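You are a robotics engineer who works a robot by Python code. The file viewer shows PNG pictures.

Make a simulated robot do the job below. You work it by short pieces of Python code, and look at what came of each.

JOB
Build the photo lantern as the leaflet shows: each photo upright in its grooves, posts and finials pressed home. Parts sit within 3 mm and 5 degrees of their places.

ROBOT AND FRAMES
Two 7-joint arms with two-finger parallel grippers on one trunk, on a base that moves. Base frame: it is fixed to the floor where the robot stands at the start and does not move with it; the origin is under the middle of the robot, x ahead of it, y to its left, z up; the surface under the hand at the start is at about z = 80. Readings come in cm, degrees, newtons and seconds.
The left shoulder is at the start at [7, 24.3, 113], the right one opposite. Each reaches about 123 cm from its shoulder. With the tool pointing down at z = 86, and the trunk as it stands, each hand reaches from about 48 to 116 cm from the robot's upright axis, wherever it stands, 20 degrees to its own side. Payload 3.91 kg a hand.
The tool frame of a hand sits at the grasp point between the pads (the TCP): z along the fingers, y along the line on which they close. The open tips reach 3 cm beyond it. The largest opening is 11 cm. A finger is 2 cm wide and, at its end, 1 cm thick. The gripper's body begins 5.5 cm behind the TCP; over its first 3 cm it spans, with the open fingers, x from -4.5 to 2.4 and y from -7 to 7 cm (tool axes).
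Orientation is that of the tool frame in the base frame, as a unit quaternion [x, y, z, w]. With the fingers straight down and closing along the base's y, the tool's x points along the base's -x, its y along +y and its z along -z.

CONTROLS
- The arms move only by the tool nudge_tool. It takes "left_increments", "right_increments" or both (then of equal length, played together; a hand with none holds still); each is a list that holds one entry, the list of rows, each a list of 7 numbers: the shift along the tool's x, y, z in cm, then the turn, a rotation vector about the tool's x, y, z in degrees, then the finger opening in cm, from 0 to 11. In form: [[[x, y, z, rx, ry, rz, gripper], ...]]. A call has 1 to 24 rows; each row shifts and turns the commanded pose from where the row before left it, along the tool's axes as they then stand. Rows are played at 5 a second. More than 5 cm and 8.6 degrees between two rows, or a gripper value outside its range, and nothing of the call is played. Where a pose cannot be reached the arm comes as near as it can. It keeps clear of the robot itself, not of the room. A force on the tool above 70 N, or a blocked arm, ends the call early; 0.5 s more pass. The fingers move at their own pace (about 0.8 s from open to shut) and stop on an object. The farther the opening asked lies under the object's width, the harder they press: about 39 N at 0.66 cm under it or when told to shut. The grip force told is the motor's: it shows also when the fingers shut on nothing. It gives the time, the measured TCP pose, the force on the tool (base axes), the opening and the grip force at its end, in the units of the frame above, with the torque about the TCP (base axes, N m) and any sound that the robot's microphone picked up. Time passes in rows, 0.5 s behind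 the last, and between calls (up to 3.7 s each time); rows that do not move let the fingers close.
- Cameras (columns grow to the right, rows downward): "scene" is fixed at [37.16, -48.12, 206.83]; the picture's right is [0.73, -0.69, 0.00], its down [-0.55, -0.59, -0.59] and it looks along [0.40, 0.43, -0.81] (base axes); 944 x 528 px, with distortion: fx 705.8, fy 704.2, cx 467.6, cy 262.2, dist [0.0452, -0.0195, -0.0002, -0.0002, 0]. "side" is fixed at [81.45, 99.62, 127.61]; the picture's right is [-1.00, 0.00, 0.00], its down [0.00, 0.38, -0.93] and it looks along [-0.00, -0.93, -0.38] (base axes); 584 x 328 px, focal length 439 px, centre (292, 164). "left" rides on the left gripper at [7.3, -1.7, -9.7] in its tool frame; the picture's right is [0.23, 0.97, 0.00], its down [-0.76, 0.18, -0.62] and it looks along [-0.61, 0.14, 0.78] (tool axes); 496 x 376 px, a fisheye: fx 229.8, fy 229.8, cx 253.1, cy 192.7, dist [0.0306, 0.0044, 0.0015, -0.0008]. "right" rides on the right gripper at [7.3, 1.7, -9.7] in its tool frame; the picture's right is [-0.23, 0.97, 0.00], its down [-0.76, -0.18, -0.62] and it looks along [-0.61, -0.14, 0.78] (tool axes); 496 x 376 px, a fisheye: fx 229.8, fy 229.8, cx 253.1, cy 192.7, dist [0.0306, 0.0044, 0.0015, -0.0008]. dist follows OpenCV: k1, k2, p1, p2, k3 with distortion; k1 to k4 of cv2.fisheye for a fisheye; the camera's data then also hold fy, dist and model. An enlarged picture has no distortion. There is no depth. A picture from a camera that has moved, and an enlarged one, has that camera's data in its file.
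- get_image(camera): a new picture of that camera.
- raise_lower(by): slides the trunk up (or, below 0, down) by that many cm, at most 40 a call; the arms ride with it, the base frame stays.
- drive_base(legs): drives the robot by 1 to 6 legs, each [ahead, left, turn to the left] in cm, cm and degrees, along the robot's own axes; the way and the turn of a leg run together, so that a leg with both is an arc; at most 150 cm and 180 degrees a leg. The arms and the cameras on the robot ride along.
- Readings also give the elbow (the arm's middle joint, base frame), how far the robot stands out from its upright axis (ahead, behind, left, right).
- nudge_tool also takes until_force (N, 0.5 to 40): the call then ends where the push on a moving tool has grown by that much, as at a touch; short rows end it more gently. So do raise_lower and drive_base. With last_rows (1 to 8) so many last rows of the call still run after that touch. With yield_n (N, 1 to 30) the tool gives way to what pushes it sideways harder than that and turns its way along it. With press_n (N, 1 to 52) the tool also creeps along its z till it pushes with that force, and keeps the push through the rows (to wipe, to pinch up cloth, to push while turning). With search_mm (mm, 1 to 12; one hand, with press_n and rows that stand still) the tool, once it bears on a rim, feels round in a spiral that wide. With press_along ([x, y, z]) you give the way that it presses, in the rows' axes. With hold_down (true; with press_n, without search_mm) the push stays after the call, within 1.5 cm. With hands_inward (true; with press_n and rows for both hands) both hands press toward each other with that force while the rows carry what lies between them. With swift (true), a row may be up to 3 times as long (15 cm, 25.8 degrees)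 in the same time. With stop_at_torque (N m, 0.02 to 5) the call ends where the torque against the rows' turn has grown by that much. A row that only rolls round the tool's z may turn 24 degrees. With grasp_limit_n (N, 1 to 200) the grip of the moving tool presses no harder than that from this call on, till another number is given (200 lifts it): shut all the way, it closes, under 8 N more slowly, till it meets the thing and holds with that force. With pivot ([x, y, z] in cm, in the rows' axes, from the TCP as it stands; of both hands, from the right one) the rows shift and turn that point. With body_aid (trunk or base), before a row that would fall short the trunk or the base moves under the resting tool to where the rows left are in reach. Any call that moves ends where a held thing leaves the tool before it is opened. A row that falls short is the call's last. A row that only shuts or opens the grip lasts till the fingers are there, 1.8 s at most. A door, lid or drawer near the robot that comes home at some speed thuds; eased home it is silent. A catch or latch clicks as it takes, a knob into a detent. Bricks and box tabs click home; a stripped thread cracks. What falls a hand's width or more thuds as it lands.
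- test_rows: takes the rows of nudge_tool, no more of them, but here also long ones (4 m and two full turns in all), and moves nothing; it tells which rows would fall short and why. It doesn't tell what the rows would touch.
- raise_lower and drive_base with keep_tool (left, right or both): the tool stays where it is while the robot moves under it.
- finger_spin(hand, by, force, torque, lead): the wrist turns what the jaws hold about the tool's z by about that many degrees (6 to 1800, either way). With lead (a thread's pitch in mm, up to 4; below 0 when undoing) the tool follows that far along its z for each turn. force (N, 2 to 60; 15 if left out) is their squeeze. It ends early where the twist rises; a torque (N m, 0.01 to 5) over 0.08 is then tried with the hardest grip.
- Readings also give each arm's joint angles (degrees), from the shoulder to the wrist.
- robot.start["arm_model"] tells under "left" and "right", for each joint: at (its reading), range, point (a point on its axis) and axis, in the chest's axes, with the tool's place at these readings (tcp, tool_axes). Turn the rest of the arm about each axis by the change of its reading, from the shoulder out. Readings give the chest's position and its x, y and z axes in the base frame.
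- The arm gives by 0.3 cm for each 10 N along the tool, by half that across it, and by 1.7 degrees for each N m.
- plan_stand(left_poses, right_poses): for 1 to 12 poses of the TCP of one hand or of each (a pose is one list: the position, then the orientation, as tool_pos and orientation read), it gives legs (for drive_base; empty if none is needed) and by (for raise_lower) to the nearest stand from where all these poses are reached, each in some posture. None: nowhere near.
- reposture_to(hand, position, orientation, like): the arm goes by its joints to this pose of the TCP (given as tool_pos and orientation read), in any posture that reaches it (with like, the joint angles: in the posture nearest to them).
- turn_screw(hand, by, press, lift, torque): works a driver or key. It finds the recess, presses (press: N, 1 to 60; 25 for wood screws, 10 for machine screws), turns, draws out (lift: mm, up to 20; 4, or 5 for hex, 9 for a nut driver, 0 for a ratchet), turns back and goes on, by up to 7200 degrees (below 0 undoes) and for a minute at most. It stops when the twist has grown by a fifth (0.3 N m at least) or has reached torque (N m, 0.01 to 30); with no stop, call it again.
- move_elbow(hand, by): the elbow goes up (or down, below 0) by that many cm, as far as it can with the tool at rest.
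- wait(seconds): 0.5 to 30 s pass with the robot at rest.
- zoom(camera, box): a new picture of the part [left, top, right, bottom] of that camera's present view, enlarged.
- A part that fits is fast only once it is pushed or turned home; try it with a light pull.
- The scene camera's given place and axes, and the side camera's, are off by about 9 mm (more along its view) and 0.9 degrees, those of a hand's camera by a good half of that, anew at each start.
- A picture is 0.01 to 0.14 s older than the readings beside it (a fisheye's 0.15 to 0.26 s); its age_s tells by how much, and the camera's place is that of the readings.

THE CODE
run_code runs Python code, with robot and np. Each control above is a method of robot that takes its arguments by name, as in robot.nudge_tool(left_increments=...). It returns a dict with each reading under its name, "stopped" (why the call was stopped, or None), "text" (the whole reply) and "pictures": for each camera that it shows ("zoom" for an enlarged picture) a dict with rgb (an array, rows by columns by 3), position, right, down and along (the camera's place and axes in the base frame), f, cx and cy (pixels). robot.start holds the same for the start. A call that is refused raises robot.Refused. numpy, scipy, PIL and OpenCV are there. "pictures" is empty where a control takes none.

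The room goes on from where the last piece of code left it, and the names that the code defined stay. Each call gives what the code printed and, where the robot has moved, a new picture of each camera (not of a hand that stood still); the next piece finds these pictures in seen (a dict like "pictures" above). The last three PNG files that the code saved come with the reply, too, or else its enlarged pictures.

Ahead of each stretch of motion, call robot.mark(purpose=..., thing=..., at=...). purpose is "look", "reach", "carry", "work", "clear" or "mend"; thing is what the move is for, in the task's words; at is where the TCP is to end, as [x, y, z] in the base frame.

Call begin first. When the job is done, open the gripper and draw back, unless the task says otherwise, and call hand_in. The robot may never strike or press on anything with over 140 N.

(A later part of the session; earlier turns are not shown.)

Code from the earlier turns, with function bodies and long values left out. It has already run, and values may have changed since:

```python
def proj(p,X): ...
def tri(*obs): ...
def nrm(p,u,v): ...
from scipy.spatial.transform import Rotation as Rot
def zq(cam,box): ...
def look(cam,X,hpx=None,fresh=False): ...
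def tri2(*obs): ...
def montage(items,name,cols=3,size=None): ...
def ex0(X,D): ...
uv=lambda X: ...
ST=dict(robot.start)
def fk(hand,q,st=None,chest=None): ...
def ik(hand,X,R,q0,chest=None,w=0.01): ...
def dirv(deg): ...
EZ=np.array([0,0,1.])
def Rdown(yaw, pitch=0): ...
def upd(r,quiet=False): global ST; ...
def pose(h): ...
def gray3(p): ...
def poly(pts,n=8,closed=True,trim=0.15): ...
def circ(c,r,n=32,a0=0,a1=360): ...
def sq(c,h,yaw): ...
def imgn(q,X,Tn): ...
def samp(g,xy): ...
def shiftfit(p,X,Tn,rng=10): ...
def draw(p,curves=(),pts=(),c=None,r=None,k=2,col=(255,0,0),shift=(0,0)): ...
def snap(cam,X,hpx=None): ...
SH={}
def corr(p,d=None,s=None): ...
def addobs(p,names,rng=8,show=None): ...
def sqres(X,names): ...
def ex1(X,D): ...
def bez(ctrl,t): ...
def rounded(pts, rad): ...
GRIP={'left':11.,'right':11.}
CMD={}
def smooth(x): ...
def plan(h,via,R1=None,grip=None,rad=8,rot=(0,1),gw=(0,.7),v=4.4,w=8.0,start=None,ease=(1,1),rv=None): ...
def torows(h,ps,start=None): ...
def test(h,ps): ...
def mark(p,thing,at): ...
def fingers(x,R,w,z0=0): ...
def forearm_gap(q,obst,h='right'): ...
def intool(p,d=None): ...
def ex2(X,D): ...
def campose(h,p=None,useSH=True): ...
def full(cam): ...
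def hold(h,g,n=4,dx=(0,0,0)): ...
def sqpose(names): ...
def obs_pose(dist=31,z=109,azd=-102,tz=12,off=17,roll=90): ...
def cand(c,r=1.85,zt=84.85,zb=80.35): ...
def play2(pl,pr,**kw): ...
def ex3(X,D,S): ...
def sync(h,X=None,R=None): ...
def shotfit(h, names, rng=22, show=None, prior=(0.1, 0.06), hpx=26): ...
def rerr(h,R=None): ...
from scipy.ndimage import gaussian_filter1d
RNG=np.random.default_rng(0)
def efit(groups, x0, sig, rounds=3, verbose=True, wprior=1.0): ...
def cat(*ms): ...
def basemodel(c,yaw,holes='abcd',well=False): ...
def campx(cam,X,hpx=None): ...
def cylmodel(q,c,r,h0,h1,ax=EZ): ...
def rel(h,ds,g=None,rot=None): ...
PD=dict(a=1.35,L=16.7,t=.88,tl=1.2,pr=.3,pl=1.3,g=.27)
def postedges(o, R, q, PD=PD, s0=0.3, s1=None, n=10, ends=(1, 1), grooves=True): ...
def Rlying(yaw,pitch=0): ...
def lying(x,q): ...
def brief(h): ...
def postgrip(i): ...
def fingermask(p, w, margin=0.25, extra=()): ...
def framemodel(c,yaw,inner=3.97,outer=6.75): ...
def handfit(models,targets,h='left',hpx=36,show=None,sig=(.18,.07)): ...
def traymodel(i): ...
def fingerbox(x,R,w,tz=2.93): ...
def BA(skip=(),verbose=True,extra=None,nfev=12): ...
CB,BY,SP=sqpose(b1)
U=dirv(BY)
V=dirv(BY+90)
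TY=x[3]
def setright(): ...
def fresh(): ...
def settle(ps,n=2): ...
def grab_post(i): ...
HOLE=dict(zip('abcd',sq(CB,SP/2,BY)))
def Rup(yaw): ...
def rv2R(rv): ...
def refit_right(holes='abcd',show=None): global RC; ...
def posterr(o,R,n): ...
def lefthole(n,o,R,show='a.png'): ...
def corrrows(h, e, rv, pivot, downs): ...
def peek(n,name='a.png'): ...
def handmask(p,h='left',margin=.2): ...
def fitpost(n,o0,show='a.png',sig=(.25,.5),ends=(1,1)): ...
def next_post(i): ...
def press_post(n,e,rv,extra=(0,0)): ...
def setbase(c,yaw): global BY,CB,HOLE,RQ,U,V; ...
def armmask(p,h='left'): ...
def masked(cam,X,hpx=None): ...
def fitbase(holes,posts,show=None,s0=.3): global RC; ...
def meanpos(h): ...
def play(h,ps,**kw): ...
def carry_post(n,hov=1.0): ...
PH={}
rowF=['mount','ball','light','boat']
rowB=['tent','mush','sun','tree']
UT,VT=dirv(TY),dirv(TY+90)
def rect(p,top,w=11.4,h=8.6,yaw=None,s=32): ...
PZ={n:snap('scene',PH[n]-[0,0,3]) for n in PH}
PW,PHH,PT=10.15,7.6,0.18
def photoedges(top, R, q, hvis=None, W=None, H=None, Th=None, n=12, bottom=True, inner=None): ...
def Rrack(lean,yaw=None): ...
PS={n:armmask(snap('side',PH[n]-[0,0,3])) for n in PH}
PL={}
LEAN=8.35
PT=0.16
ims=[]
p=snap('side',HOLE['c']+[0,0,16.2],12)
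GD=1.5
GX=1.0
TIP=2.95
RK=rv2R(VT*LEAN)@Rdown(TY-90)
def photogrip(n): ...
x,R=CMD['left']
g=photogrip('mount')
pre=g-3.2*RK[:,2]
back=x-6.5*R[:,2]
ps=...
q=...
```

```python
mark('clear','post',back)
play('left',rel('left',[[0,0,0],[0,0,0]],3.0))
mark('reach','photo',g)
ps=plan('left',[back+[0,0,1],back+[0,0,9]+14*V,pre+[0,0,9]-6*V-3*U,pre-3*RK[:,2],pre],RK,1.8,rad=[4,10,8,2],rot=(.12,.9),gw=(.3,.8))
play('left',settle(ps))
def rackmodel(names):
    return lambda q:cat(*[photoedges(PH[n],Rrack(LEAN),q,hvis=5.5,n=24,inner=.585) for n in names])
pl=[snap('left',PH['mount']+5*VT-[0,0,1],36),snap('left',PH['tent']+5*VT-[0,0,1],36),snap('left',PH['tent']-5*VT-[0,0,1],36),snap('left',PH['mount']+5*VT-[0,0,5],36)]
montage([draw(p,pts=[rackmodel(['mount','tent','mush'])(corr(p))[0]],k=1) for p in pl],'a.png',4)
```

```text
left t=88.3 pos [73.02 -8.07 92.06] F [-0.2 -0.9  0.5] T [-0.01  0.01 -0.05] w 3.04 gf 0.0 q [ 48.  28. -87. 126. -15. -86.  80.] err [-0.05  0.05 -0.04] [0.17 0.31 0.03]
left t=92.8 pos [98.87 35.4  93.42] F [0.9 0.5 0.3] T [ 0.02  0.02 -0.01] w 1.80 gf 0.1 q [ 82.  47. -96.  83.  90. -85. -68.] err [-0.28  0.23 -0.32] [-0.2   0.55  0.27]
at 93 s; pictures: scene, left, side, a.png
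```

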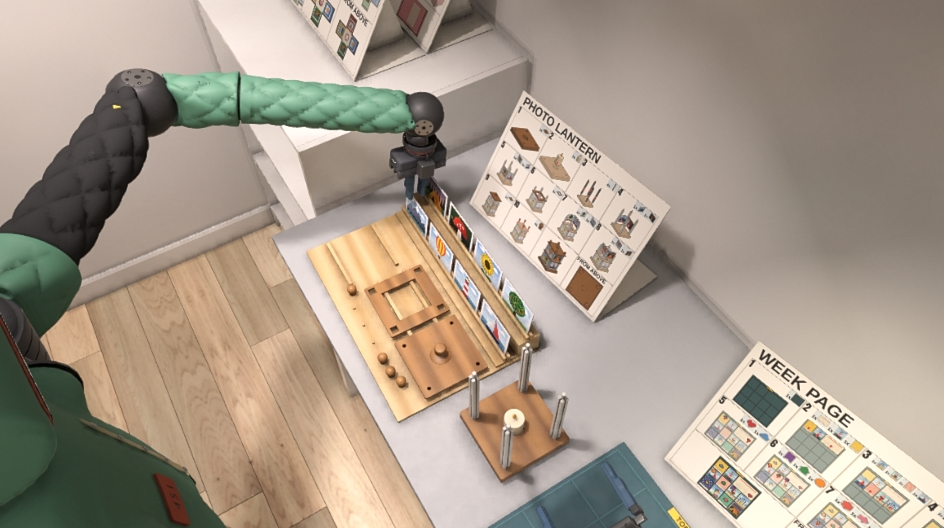

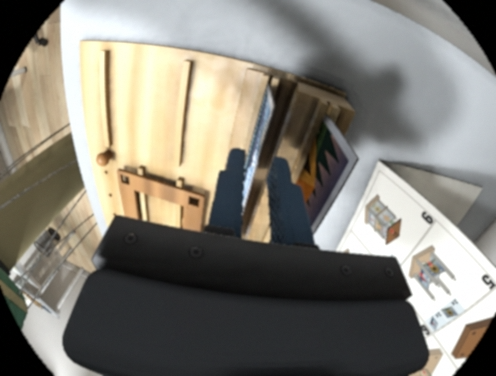

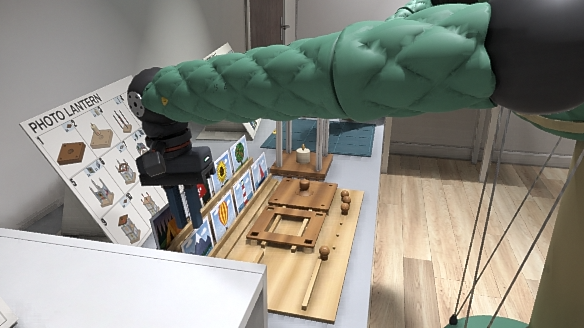

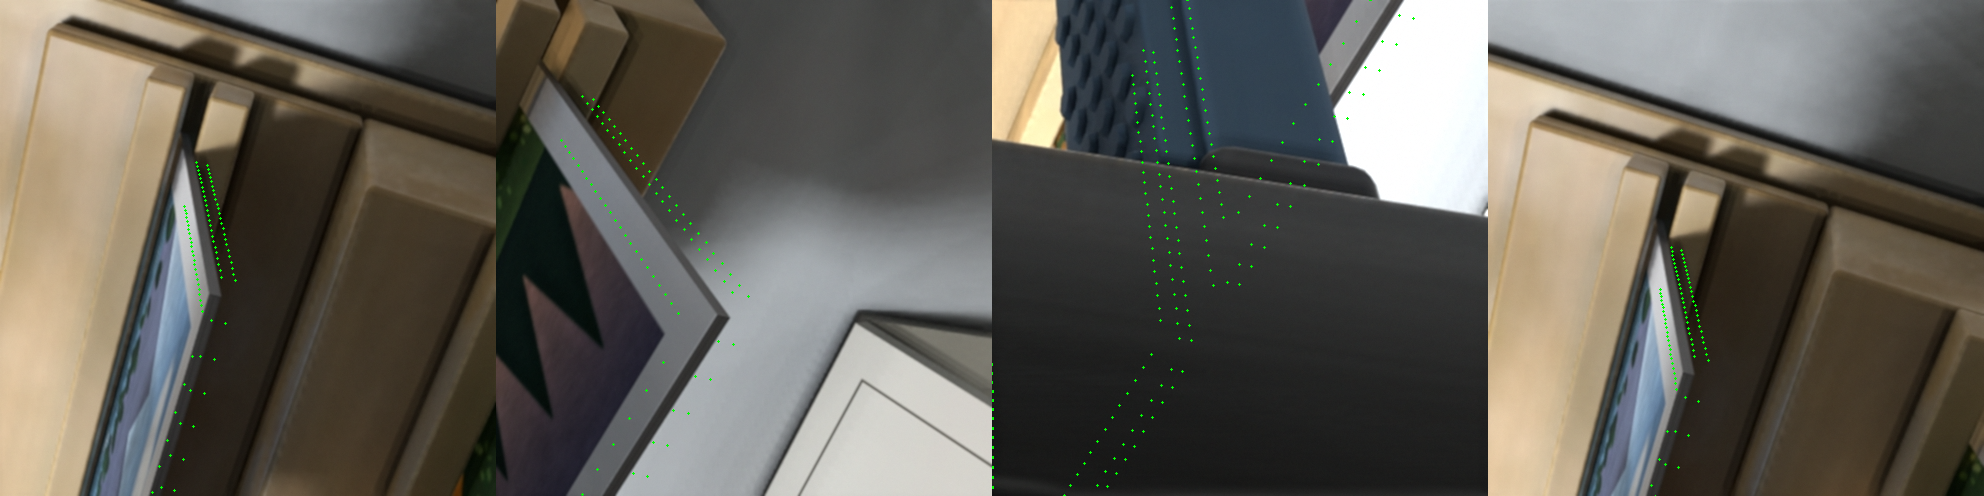

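```python
def comp(h,X,R):
    xv,Rv=campose(h);xc,Rc=CMD[h];return np.array(X)-(xv-xc),Rc@Rv.T@R
def rackfit(n,others,show='a.png'):
    tg=[PH[n]+4.5*VT-[0,0,1.5]]+[PH[o]+4.5*VT-[0,0,1.5] for o in others]
    xv,Rv=handfit(rackmodel([n]+others),tg,show=show,sig=(.18,.05))
    print('vis err',xv-CMD['left'][0],rerr('left'))
def grab_photo(n):
    g,Rg=comp('left',photogrip(n),RK)
    ps=plan('left',[g-1.8*RK[:,2],g],Rg,rad=1,v=1.8,rot=(0,.4))
    ps+=[(g,Rg,1.8)]+[(g,Rg,0.0)]*4
    play('left',ps)
PT=.14
rackfit('mount',['tent'])
grab_photo('mount')
rackfit('mount',['tent'],'b.png')
```

```text
fit [0.173, 0.151, 0.103, -0.033, 0.064, 0.046] sd [0.013, 0.013, 0.015, 0.047, 0.042, 0.045] inl [('left', 90, 0.94), ('left', 88, 0.97)]
vis err [-0.16  0.31 -0.24] [-0.23  0.61  0.31]
left t=94.9 pos [98.57 35.2  90.52] F [-2.3  0.3  0.7] T [ 0.07  0.1  -0.01] w 0.04 gf 39.0 q [ 80.  46. -96.  82.  88. -83. -68.] err [-0.22  0.18 -0.28] [-0.31  0.86  0.03]
fit [0.022, 0.255, 0.054, -0.001, -0.013, 0.014] sd [0.011, 0.011, 0.011, 0.046, 0.041, 0.045] inl [('left', 84, 0.82), ('left', 84, 1.0)]
vis err [-0.18  0.31 -0.24] [-0.31  0.85  0.05]
at 95 s; pictures: scene, left, side, a.png, b.png
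```

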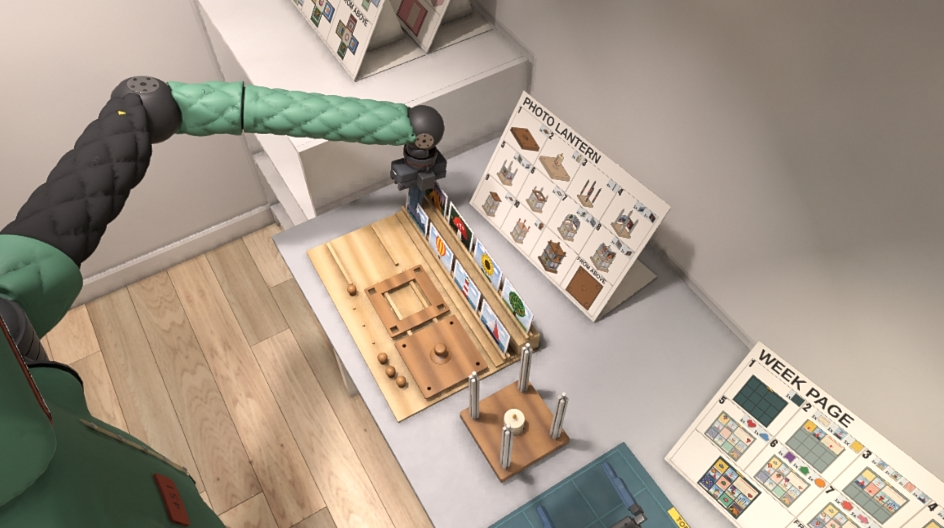

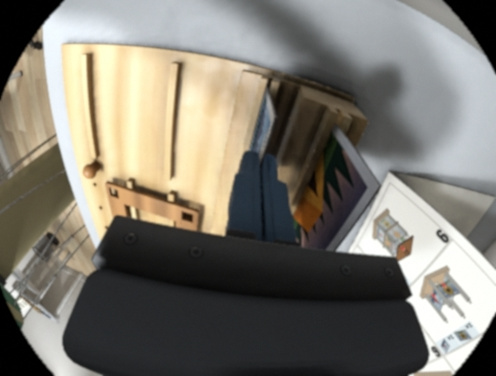

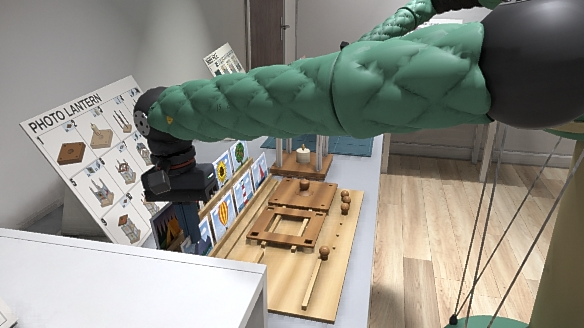

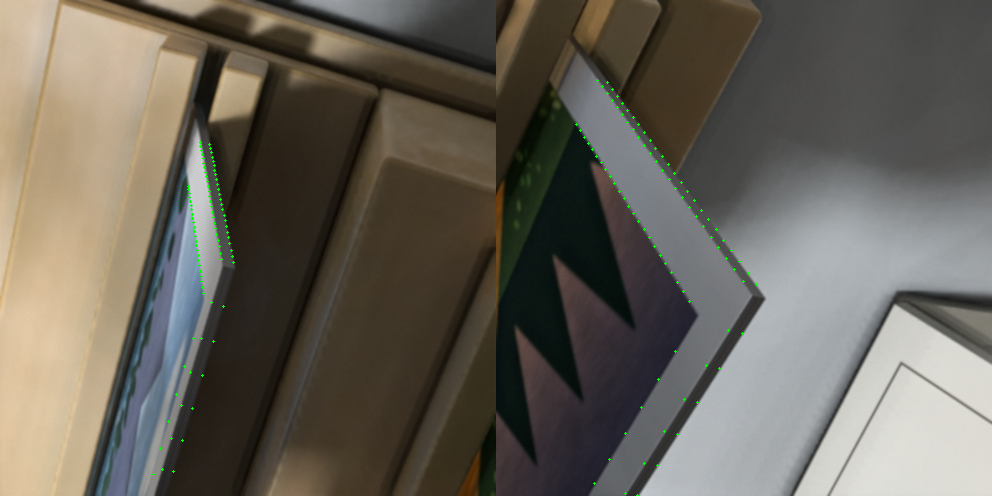

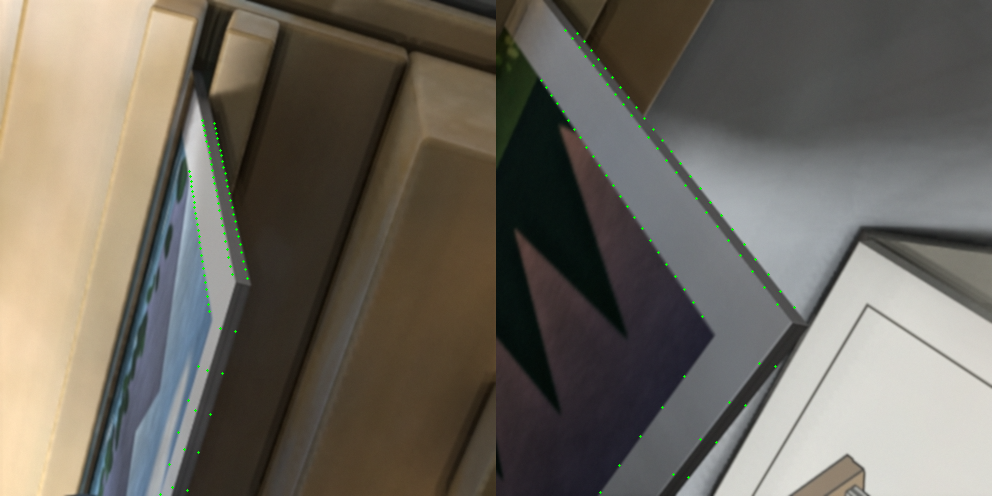

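```python
CMD['left']=(campose('left')[0],rv2R([-.15,.42,.22])@CMD['left'][1])
INRACK=set(PH)
ZT=lambda:CB[2]+.03+PD['L']
SIDE={'L':('d','c',90),'B':('c','b',0),'F':('d','a',180),'R':('a','b',-90)}
def sidepose(s):
    a,b,ang=SIDE[s];return (HOLE[a]+HOLE[b])/2,dirv(BY+ang),Rdown(BY if s in 'LR' else BY-90)
def boxdist(X,c,R,h): return np.linalg.norm(np.maximum(abs((X-c)@R)-h,0),axis=1)
def obstacles(skip=()):
    O={}
    for n in INRACK-set(skip): R=Rrack(LEAN);O[n]=(PH[n]-R[:,2]*PHH/2,R,np.array([PW/2,.1,PHH/2]))
    for n,h in HOLE.items(): O['post'+n]=(h+[0,0,7.9],Rup(BY),np.array([.68,.68,7.9]));O['pin'+n]=(h+[0,0,16.5],Rup(BY),np.array([.34,.34,.76]))
    O['step']=(PH['mush']-5.7*VT-[0,0,9.3]-1*UT,Rup(TY),np.array([2.6,24,3.3]))
    return O
def photopts(X,R):
    g=np.array([[a,0,b] for a in np.linspace(-PW/2,PW/2,9)-GX for b in np.linspace(0,PHH,5)+TIP-GD]);return X+g@R.T
def clearance(ps,pts,skip=(),first=0):
    O=obstacles(skip);out=[]
    for (X0,R0,_),(X1,R1,_) in list(zip(ps[:-1],ps[1:]))[first:]:
        Pn=np.vstack([pts(X0,R0)*(1-s)+pts(X1,R1)*s for s in(.25,.5,.75,1)])
        d={k:boxdist(Pn,*o).min() for k,o in O.items()};k=min(d,key=d.get);out.append('%s %.1f'%(k,d[k]))
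    print(out)
def carry_photo(n,s,off=1.4,hz=.9):
    x,R=CMD['left'];m,nrm_,Rt=sidepose(s)
    t=m+off*nrm_+GX*Rt[:,0];t[2]=ZT()+hz+PHH+TIP-GD
    up=x-RK[:,2]*5;top=up.copy();top[2]=t[2]+3.2;top=top-3*UT-4*VT
    via=[up,top,t+[0,0,3.6]+(1.5*nrm_),t]
    turn=s in 'LR'
    ps=plan('left',via,Rt,rad=[3,9,3.5],rot=(.27,.85) if turn else (.15,.7),w=7.5)
    clearance([(x,R,0)]+ps,photopts,[n]);return ps,t
ps,t=carry_photo('mount','L');test('left',ps)
```

```text
['ball 1.3', 'ball 1.0', 'ball 1.0', 'ball 4.3', 'ball 8.3', 'mush 10.4', 'mush 11.3', 'sun 11.3', 'sun 11.0', 'sun 10.8', 'sun 10.6', 'sun 10.5', 'sun 10.5', 'tree 10.5', 'tree 10.6', 'tree 10.7', 'pinc 8.7', 'pinc 4.7', 'pinc 1.7', 'pind 1.1']
20 rows every row is in reach
at 95 s; pictures: scene, side
```

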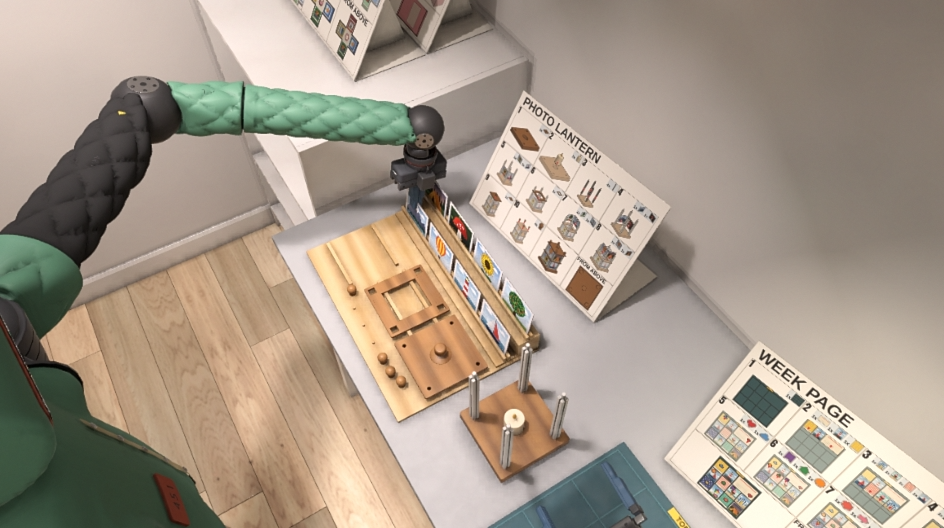

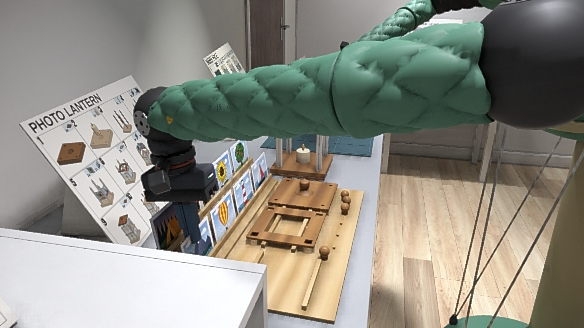

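```python
def carry_photo(n,s,off=1.4,hz=.9):
    x,R=CMD['left'];m,nrm_,Rt=sidepose(s)
    t=m+off*nrm_+GX*Rt[:,0];t[2]=ZT()+hz+PHH+TIP-GD
    up=x-RK[:,2]*6.5;top=up.copy();top[2]=t[2]+3.2;top=top-2.5*UT-2*VT
    via=[up,top,t+[0,0,3.6]+(1.5*nrm_),t]
    turn=s in 'LR'
    ps=plan('left',via,Rt,rad=[2.5,8,3.5],rot=(.27,.85) if turn else (.2,.7),w=7.5)
    clearance([(x,R,0)]+ps,photopts,[n]);return ps,t
ps,t=carry_photo('mount','L')
mark('carry','photo',t-[0,0,16.7]-1.4*V)
play('left',settle(ps));INRACK.discard('mount')
def occluded(X,cam,boxes,eps=.03):
    hid=np.zeros(len(X),bool)
    for c,R,h in boxes:
        o=(cam-c)@R;d=(X-c)@R-o;h=np.maximum(np.array(h)-eps,.01)
        with np.errstate(divide='ignore',invalid='ignore'):
            t1=(-h-o)/d;t2=(h-o)/d
        tn=np.nanmax(np.minimum(t1,t2),1);tf=np.nanmin(np.maximum(t1,t2),1)
        hid|=(tn<tf)&(tn<1-.002)&(tf>0)
    return hid
def handboxes(m=.15):
    x,R=campose('left');w=ST['left_grip_width']/2;B=[((0,s*(w+.55),1.8),(1+m,.55+m,1.2+m)) for s in(-1,1)]+[((0,s*(w+.8),-2.4),(1.1+m,.8+m,3.1+m)) for s in(-1,1)]
    B+=[((0,0,-8.6),(2.55,5.8,3.25)),((-3.4,0,-9),(1.4,2,3)),((0,0,-17),(4,4,6))]
    return [(x+R@np.array(c,float),R,h) for c,h in B]
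def postboxes(H=None):
    H=H or HOLE
    return [(h+[0,0,7.9],Rup(BY),(.675,.675,7.9)) for h in H.values()]+[(h+[0,0,16.5],Rup(BY),(.3,.3,.76)) for h in H.values()]
EXTRA=[]
def toolphoto():
    x,R=campose('left');return x+R@[-GX,0,TIP-GD],np.c_[R[:,0],-R[:,1],-R[:,2]]
def fitphoto(s,guess=None,show='a.png',sig=(.2,.1,.2,.25,.12,.25),fitH=False):
    global PHH
    key=('left',ST['clock']);SH.pop(key,None)
    a,b,_=SIDE[s];m,nr,Rt=sidepose(s);wd=Rt[:,0];top0,R0=toolphoto()
    if guess is not None: top0=guess
    zt=[0,0,PD['L']+.03];mid=m+zt
    pics=[snap('left',HOLE[a]+zt+[0,0,.8],30),snap('scene',mid+[0,0,2.5]),snap('side',mid+[0,0,2])]+[snap('right',HOLE[n]+zt+[0,0,1.5],28) for n in(a,b)]+[snap('right',top0,40)]
    for p in pics[1:3]: armmask(p)
    cams=['left','scene','side','right'];s0={p['cam']:SH.get(p['shot'],np.zeros(6)) if p['cam']=='right' else np.zeros(6) for p in pics}
    # x: photo 6 (width, normal, z, roll, lean, yaw), posts 2x2, post z, H, cameras 4x3
    def photo(x):
        Rn=rv2R(x[3]*nr+x[4]*wd+x[5]*EZ)@R0;return top0+x[0]*wd+x[1]*nr+x[2]*EZ,Rn,PHH+x[11]
    def posts(x): return {a:HOLE[a]+x[6]*wd+x[7]*nr+[0,0,.03+x[10]],b:HOLE[b]+x[8]*wd+x[9]*nr+[0,0,.03+x[10]]}
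    def cam(x,p): i=12+3*cams.index(p['cam']);return corr(p,None,s0[p['cam']]+np.r_[x[i:i+3],0,0,0])
    def model(x,p,q0):
        tp,Rn,H=photo(x)
        return cat(photoedges(tp,Rn,q0,H=H,n=22,inner=.585),*[postedges(o,Rup(BY),q0,s0=11.5,n=12,ends=(0,1)) for o in posts(x).values()])
    sg=np.r_[sig,.05,.05,.05,.05,.04,.15 if fitH else .01,[.15]*3,[.04]*9];x=np.zeros(24)
    for rnd in range(2):
        tp,Rn,H=photo(x);boxes=handboxes()+postboxes({**HOLE,**posts(x)})+[(tp-Rn[:,2]*H/2,Rn,(PW/2,PT/2,H/2))]+EXTRA;gs=[];keep=[]
        for p in pics:
            q0=cam(x,p);X,Tn=model(x,p,q0);k=~occluded(X,q0['position'],boxes);keep.append((q0,k))
            gs.append((p,lambda y,p=p,q0=q0,k=k:(cam(y,p),*[m_[k] for m_ in model(y,p,q0)])))
        x=efit2(gs,x,np.zeros(24),sg,1.0 if rnd==0 else .25,rounds=2,verbose=rnd==1)
    SH[key]=np.r_[x[12:15],0,0,0];tp,Rn,H=photo(x);po=posts(x)
    bot=tp-Rn[:,2]*H;pm=(po[a]+po[b])/2+[0,0,PD['L']];d=(po[a]-po[b]);d/=np.linalg.norm(d);e=bot-pm
    nn=np.cross(EZ,d);nn*=np.sign(nn@nr)
    out=dict(e=e,w=e@d,n=e@nn,z=e[2],roll=np.degrees(Rn[2,0]),lean=np.degrees(Rn[:,2]@nn),yaw=np.degrees(np.cross(d,Rn[:,0])[2]),bot=bot,top=tp,R=Rn,d=d,nn=nn,H=H,x=x)
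    print('PHOTO along %.3f normal %.3f above %.3f | roll %.2f lean %.2f yaw %.2f | H %.3f gap %.3f'%(out['w'],out['n'],out['z'],out['roll'],out['lean'],out['yaw'],H,np.linalg.norm(po[a]-po[b])))
    if show:
        ims=[]
        for (p,f),c,r,k in zip(gs,(None,mid+[0,0,2],mid+[0,0,1],None,None,None),(0,250,164,0,0,0),(1.2,1.2,1.82,1.2,1.2,1.2)):
            q,X,_=f(x);pp=dict(p,position=q['position']-corr(p,None,np.zeros(6))['position']+p['position'],shot=None) if p['cam']!='right' else dict(p,position=p['position']+x[21:24])
            ims.append(draw(pp,pts=[X],c=c,r=r,k=k))
        montage(ims,show,3)
    return out
def efit2(groups,xs,x0,sig,sc,rounds=2,verbose=True):
    x0=np.array(x0,float);sig=np.array(sig,float);x=np.array(xs,float);k=len(x)
    for it in range(rounds):
        Js=[];Gs=[];info=[]
        for gi,(p,f) in enumerate(groups):
            q,X,Tn=f(x)
            if not len(X): continue
            a,n=imgn(q,X,Tn);h,w=p['rgb'].shape[:2];J=np.zeros((len(X),k))
            for j in range(k):
                e=np.zeros(k);e[j]=sig[j]*.05;q2,X2,_=f(x+e);J[:,j]=((proj(q2,X2)-a)*n).sum(1)/.05
            ok=(a[:,0]>4)&(a[:,0]<w-5)&(a[:,1]>4)&(a[:,1]<h-5)
            if 'mask' in p: ok&=p['mask'][np.clip(a[:,1],0,h-1).astype(int),np.clip(a[:,0],0,w-1).astype(int)]
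            a,n,J=a[ok],n[ok],J[ok]
            if not len(a): continue
            ds=np.arange(-64,64.1,.5);t=np.c_[n[:,1],-n[:,0]];g=gray3(p)
            pr=sum(samp(g,a[:,None]+ds[None,:,None]*n[:,None]+s*t[:,None]) for s in(-1.5,0,1.5))/3
            Gs.append(np.linalg.norm(np.gradient(pr,.5,axis=1),axis=-1));Js.append(J);info+=[gi]*len(a)
        J=np.vstack(Js);G=np.vstack(Gs);info=np.array(info);N=len(J);L=np.log1p((G/2.0)**2)*.5
        z0=(x-x0)/sig;ar=np.arange(N)[None];best=None
        def score(Zs,Ls):
            D=np.clip((Zs@J.T+64)*2,0,len(ds)-1.001);i0=D.astype(int);fr=D-i0
            return (Ls[ar,i0]*(1-fr)+Ls[ar,i0+1]*fr).sum(1)-1.5*((Zs+z0)**2).sum(1)
        LS={s_:gaussian_filter1d(L,s_*2,axis=1) for s_ in(5,3,2,1.2,.5)}
        for trial in range(3 if sc>.5 else 1):
            mu=np.zeros(k);C=np.eye(k)*sc**2
            for s_,nit in((((5,3),(3,4),(2,4),(1.2,5),(.5,5))[trial%2:]) if sc>.5 else ((2,3),(1.2,4),(.5,5))):
                for _ in range(nit):
                    Zs=RNG.multivariate_normal(mu,C+1e-6*np.eye(k),1200);Zs[0]=mu
                    el=Zs[np.argsort(-score(Zs,LS[s_]))[:100]];mu=el[:40].mean(0);C=.25*C+.85*np.cov(el.T).reshape(k,k)
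            for _ in range(4):
                d=J@mu;W=G*np.exp(-.5*((ds[None]-d[:,None])/1.8)**2);i=np.clip(W.argmax(1),1,len(ds)-2)
                for _2 in range(3): i=np.clip(i+(G[ar[0],i+1]>G[ar[0],i])*1-(G[ar[0],i-1]>G[ar[0],i])*1,1,len(ds)-2)
                g0,g1,g2=G[ar[0],i-1],G[ar[0],i],G[ar[0],i+1];m=ds[i]+.25*np.clip((g0-g2)/np.minimum(g0-2*g1+g2,-1e-6),-1,1)
                w=(g1/(g1+3))**2/(1+((m-d)/1.0)**2)**2/2.0
                A=J.T@(J*w[:,None])+np.eye(k);mu=np.linalg.solve(A,J.T@(w*m)-z0)
            S=score(mu[None],LS[.5])[0]
            if best is None or S>best[0]: best=(S,mu,m,g1,A)
        _,mu,m,g1,A=best;x=x+mu*sig;sc=min(sc*.3,.2)
    r=m-J@mu
    if verbose: print('fit',np.round(x,2).tolist(),'inl',[(groups[g][0]['cam'],int((info==g).sum()),round(float(((abs(r)<1.3)&(g1>1.2))[info==g].mean()),2)) for g in sorted(set(info))])
    return x
o=fitphoto('L',fitH=True)
```

```text
['ball 1.3', 'ball 1.2', 'ball 1.1', 'ball 3.8', 'mush 7.6', 'mush 10.0', 'mush 11.2', 'mush 11.1', 'sun 10.9', 'sun 10.7', 'sun 10.5', 'sun 10.4', 'sun 10.4', 'sun 10.4', 'tree 10.4', 'tree 10.5', 'tree 10.7', 'pinc 8.4', 'pinc 4.5', 'pinc 1.6', 'pind 1.1']
left t=99.8 pos [ 79.02  -8.08 107.86] F [ 0.4  0.  -0.5] T [ 0.01  0.01 -0.02] w 0.03 gf 39.1 q [ 91.  23. -94. 110.  90. -86.  74.] err [-0.04  0.04 -0.11] [-0.42 -0.06  0.03]
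fit [0.1, -0.02, 0.12, 0.05, -0.1, -0.04, 0.01, -0.02, -0.01, 0.03, 0.0, 0.01, -0.02, 0.02, -0.1, 0.03, -0.01, -0.01, 0.02, -0.01, -0.02, -0.05, 0.02, 0.02] inl [('left', 128, 0.81), ('scene', 354, 0.93), ('side', 421, 0.83), ('right', 155, 0.72), ('right', 146, 0.86), ('right', 242, 0.97)]
PHOTO along 0.031 normal 1.320 above 0.920 | roll -0.11 lean 0.30 yaw -0.27 | H 7.608 gap 10.866
at 100 s; pictures: scene, left, side, a.png
```

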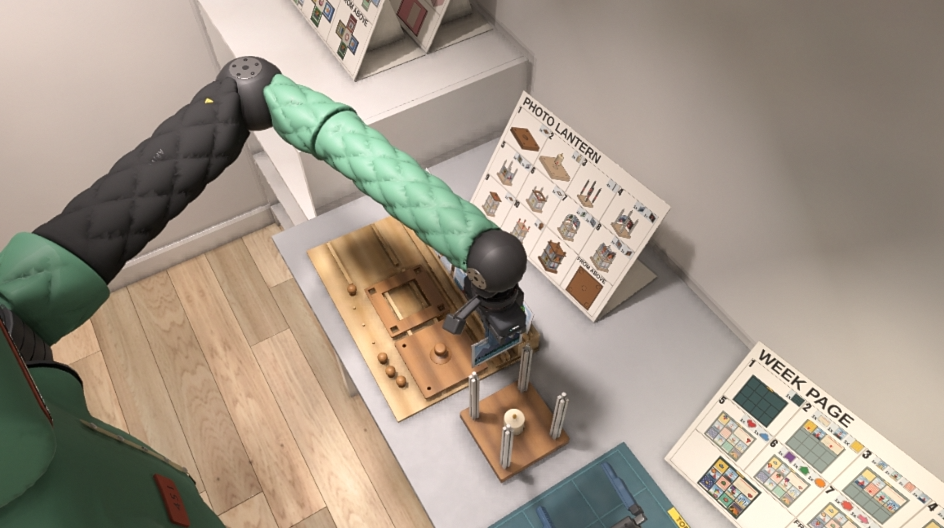

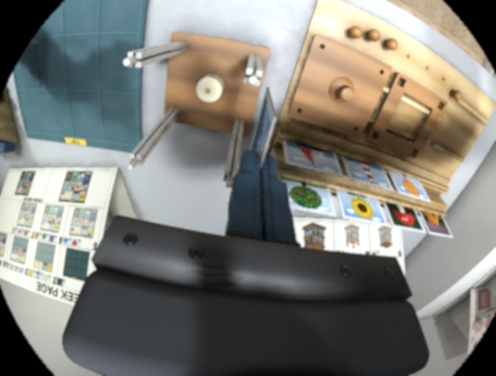

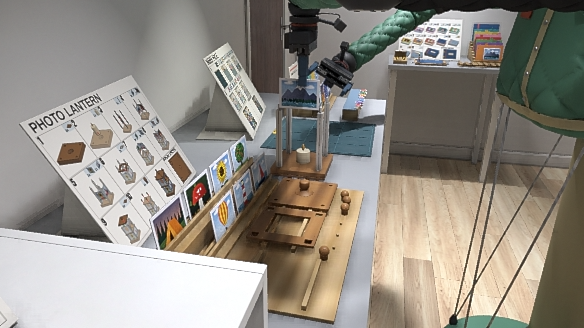

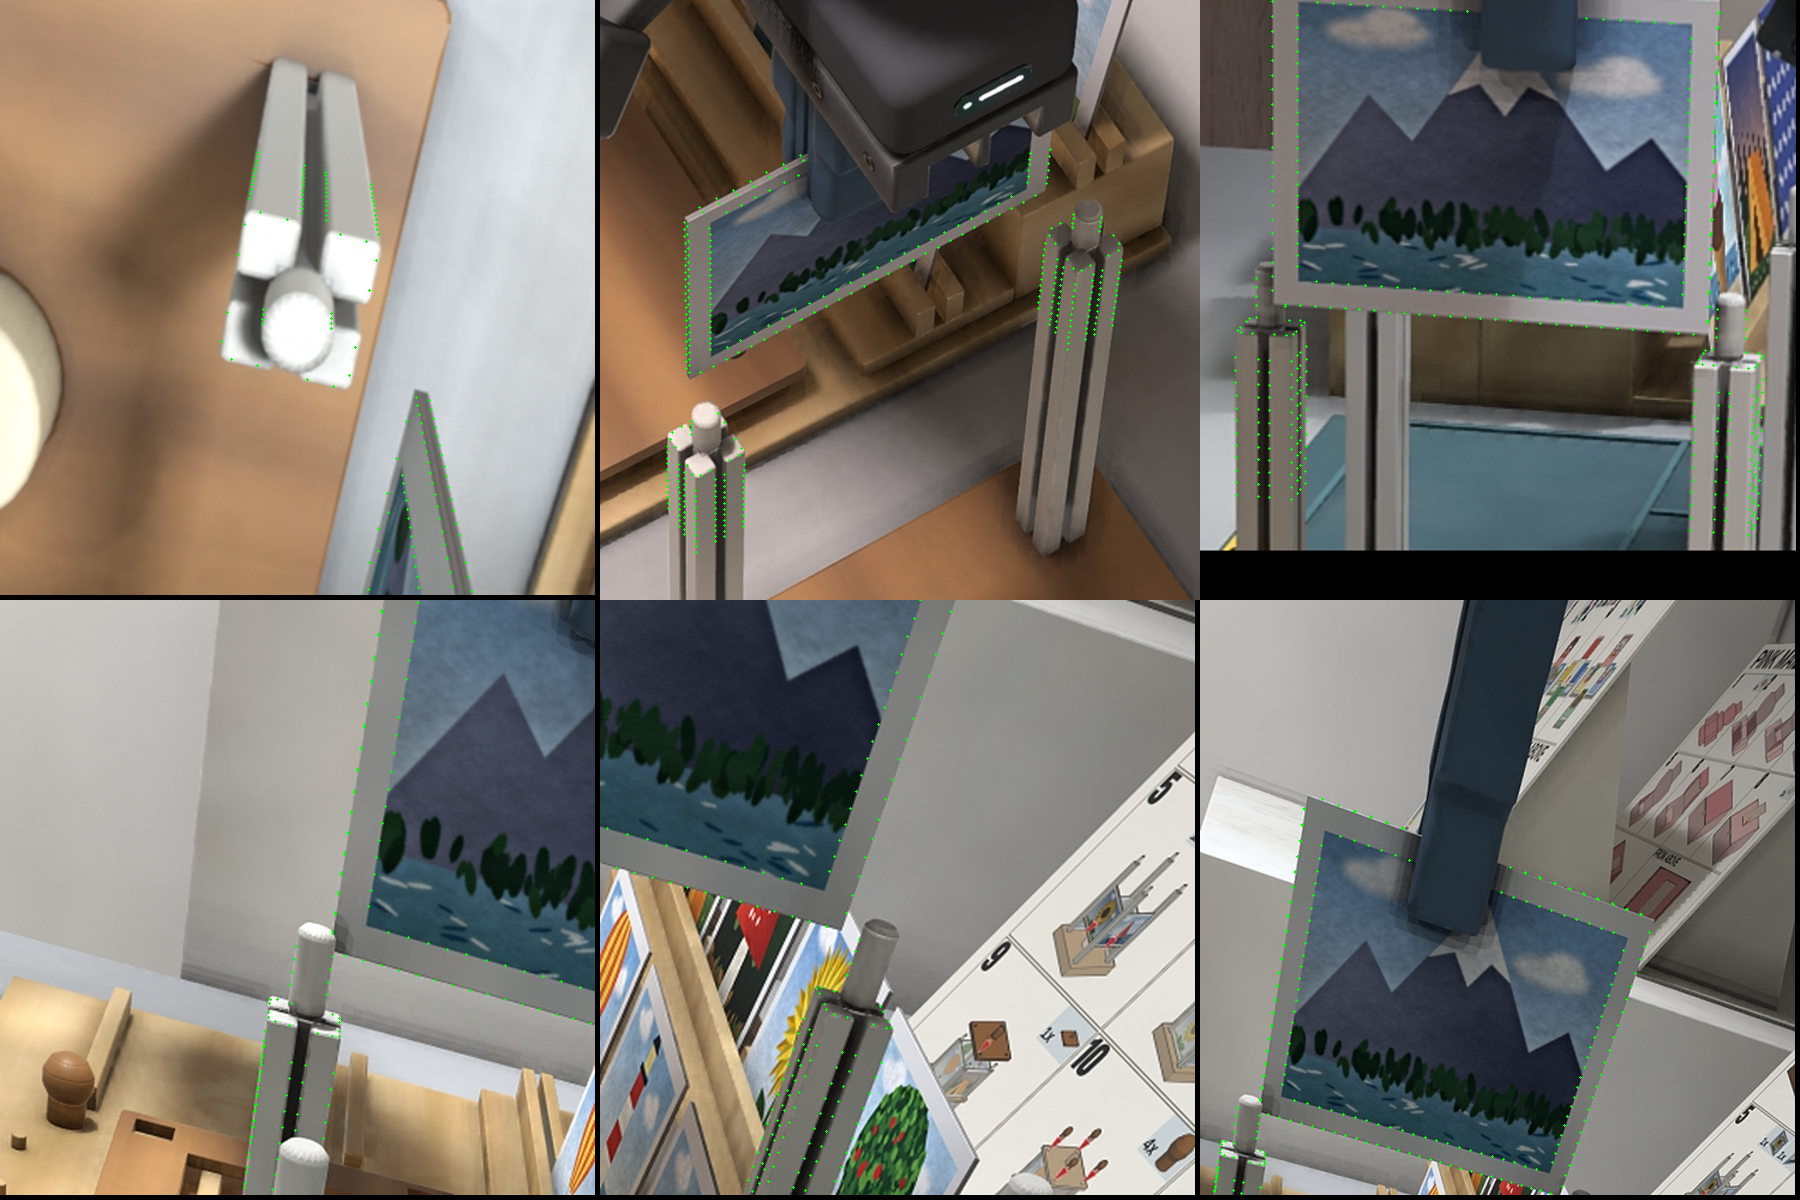

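```python
def photo_to(o,steps,rot=1.0):
    # steps: list of (normal offset, height over post tops)
    Rt=np.c_[o['d'],np.cross(EZ,o['d']),EZ];rv=Rot.from_matrix(Rt@o['R'].T).as_rotvec()*rot;Rc=Rot.from_rotvec(rv).as_matrix()
    xv=o['top']-o['R']@[-GX,0,-(TIP-GD)];x,R=CMD['left'];pm=o['bot']-o['e']
    return [(x+(pm+n*o['nn']+[0,0,h]+Rc@(xv-o['bot'])-xv),Rc@R,GRIP['left']) for n,h in steps]
def slide_in(o,s,h=.3):
    n0=o['n'];ps=photo_to(o,[(n0*.7,(o['z']+h)/2+.1),(n0*.4,h+.2),(n0*.15,h+.1),(0,h),(0,h),(0,h)])
    play('left',ps)
    return fitphoto(s,sig=(.15,.1,.15,.2,.12,.2))
o=slide_in(o,'L')
```

```text
left t=101.0 pos [ 78.7   -9.64 107.25] F [-0.5  0.   0.3] T [-0.02 -0.02 -0.02] w 0.03 gf 39.3 q [ 91.  21. -94. 109.  89. -86.  75.] err [-0.13 -0.18 -0.1 ] [-0.33 -0.18 -0.16]
fit [0.05, 0.08, 0.14, 0.08, -0.05, 0.15, 0.01, -0.02, -0.0, 0.02, -0.0, 0.0, 0.0, 0.07, 0.08, 0.02, -0.01, 0.0, -0.0, -0.01, -0.0, -0.01, 0.01, -0.02] inl [('left', 170, 0.81), ('scene', 330, 0.94), ('side', 422, 0.84), ('right', 163, 0.83), ('right', 148, 0.94), ('right', 223, 0.96)]
PHOTO along 0.008 normal -0.139 above 0.335 | roll -0.07 lean -0.07 yaw 0.06 | H 7.601 gap 10.864
at 101 s; pictures: scene, left, side, a.png
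```

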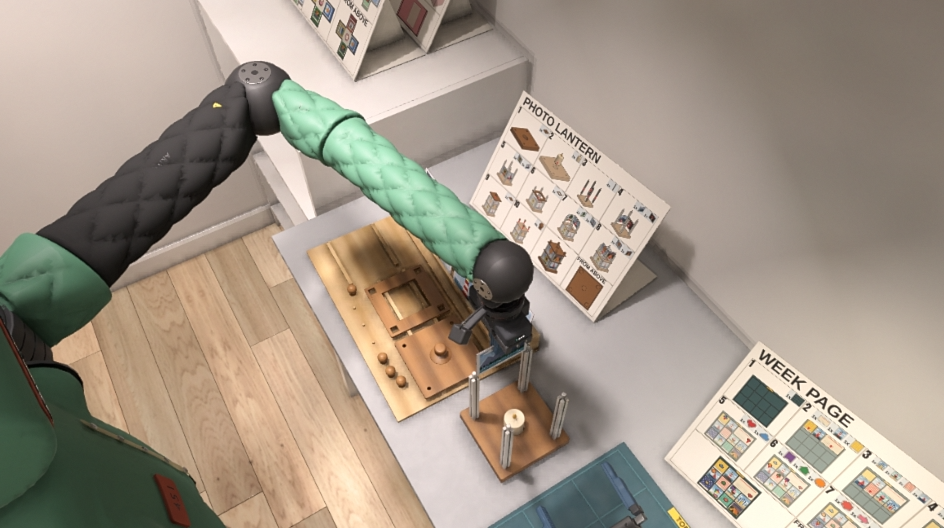

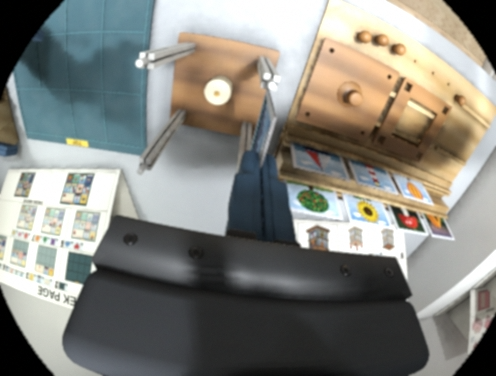

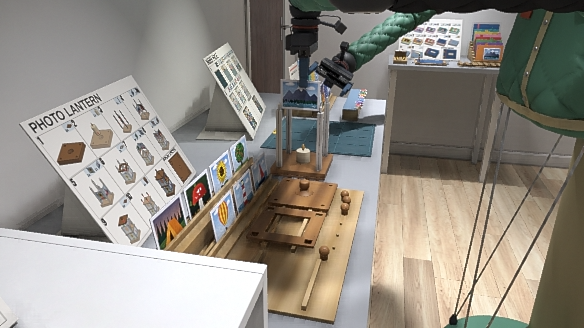

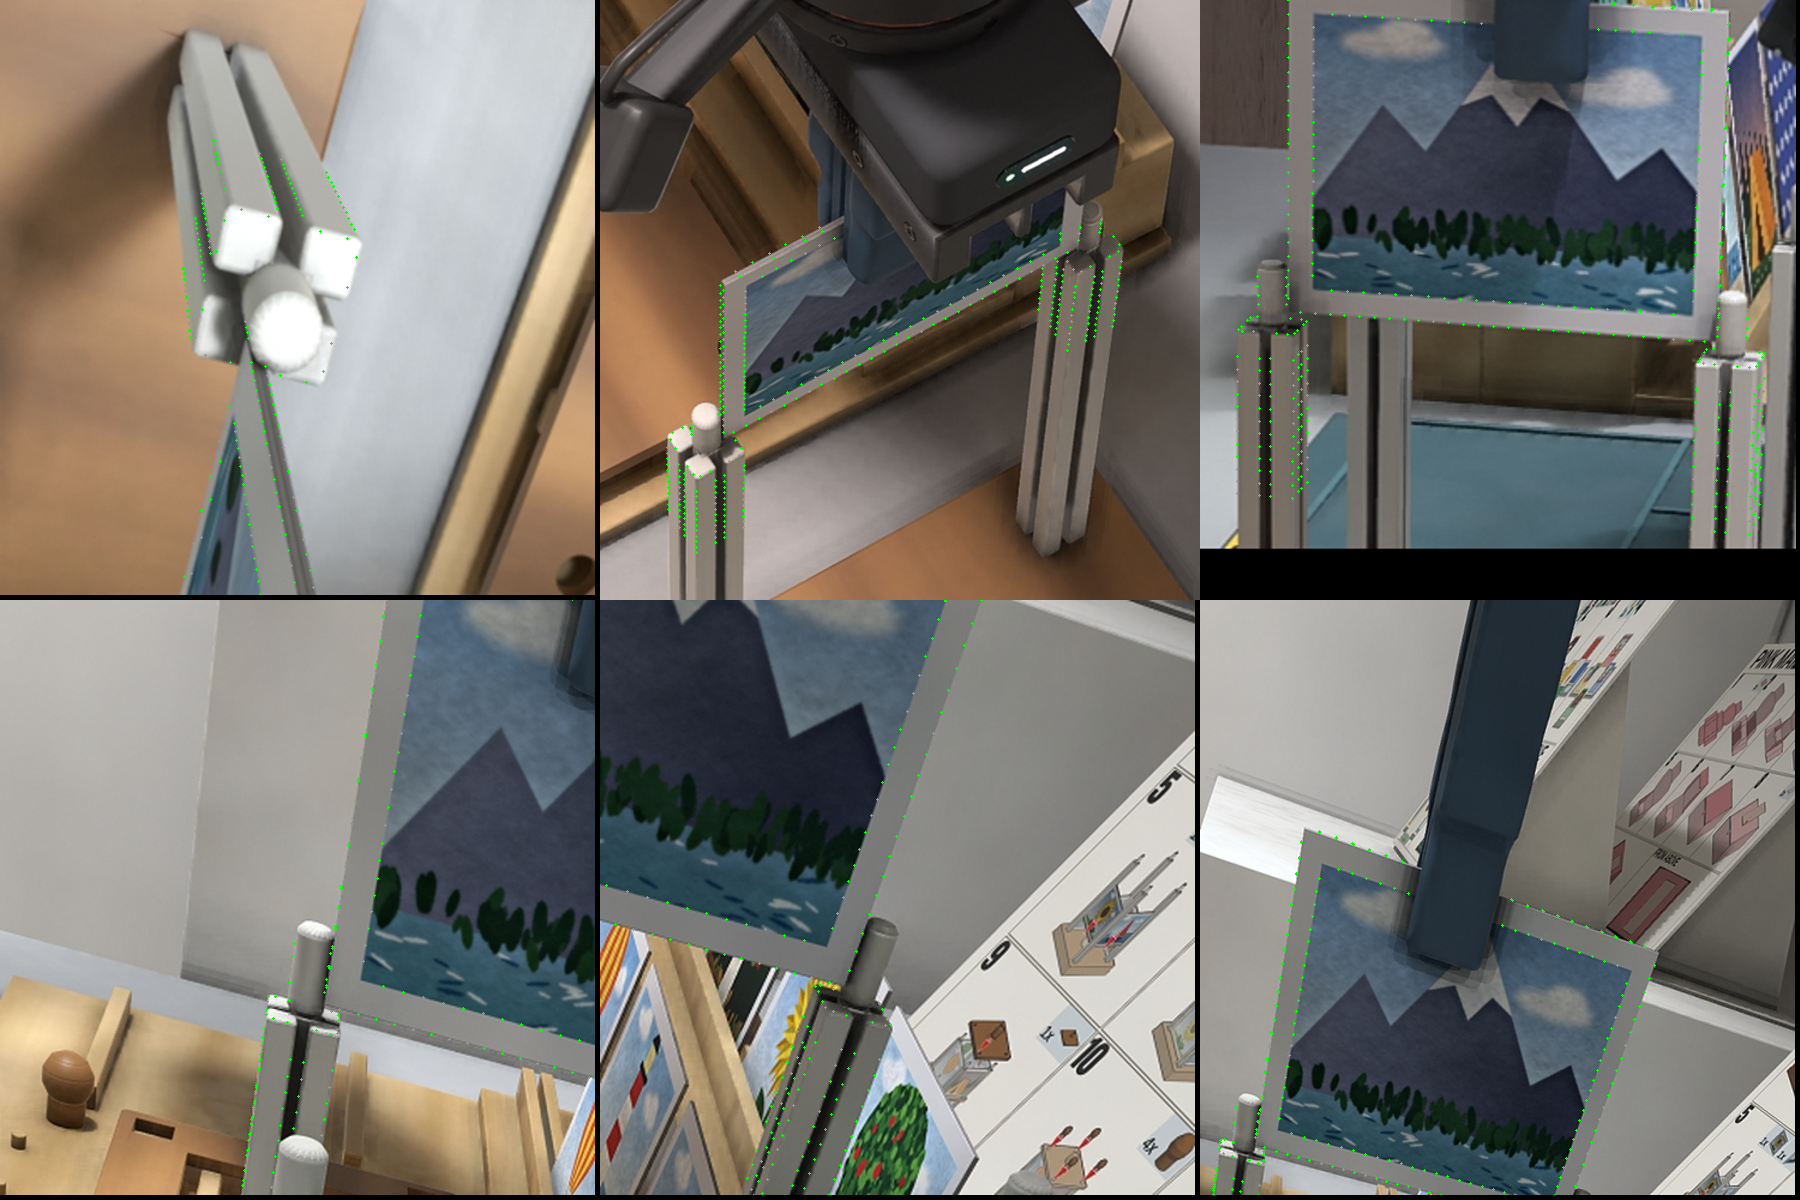

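```python
ps=photo_to(o,[(0,.25),(0,.18),(0,.05),(0,-.15),(0,-.4),(0,-.7),(0,-1.0),(0,-1.0),(0,-1.0)],rot=0)
r=play('left',ps,until_force=3)
o=fitphoto('L',sig=(.15,.1,.15,.2,.12,.2))
```

```text
left t=103.0 pos [ 78.82  -9.63 105.84] F [-0.5  0.2 -1.4] T [ 0.05  0.06 -0.01] w 0.03 gf 38.5 q [ 90.  21. -95. 109.  88. -85.  75.] err [-0.07 -0.29 -0.17] [-0.36 -0.04 -0.21]
fit [0.06, 0.13, 0.15, 0.01, -0.08, 0.15, -0.01, -0.02, -0.03, 0.02, -0.0, 0.0, -0.0, 0.12, 0.07, 0.01, -0.01, -0.0, -0.01, -0.01, 0.01, -0.02, 0.01, -0.02] inl [('left', 167, 0.79), ('scene', 308, 0.93), ('side', 402, 0.88), ('right', 185, 0.83), ('right', 145, 0.91), ('right', 203, 0.93)]
PHOTO along -0.019 normal -0.035 above -1.066 | roll -0.01 lean -0.03 yaw 0.01 | H 7.603 gap 10.876
at 103 s; pictures: scene, left, side, a.png
```

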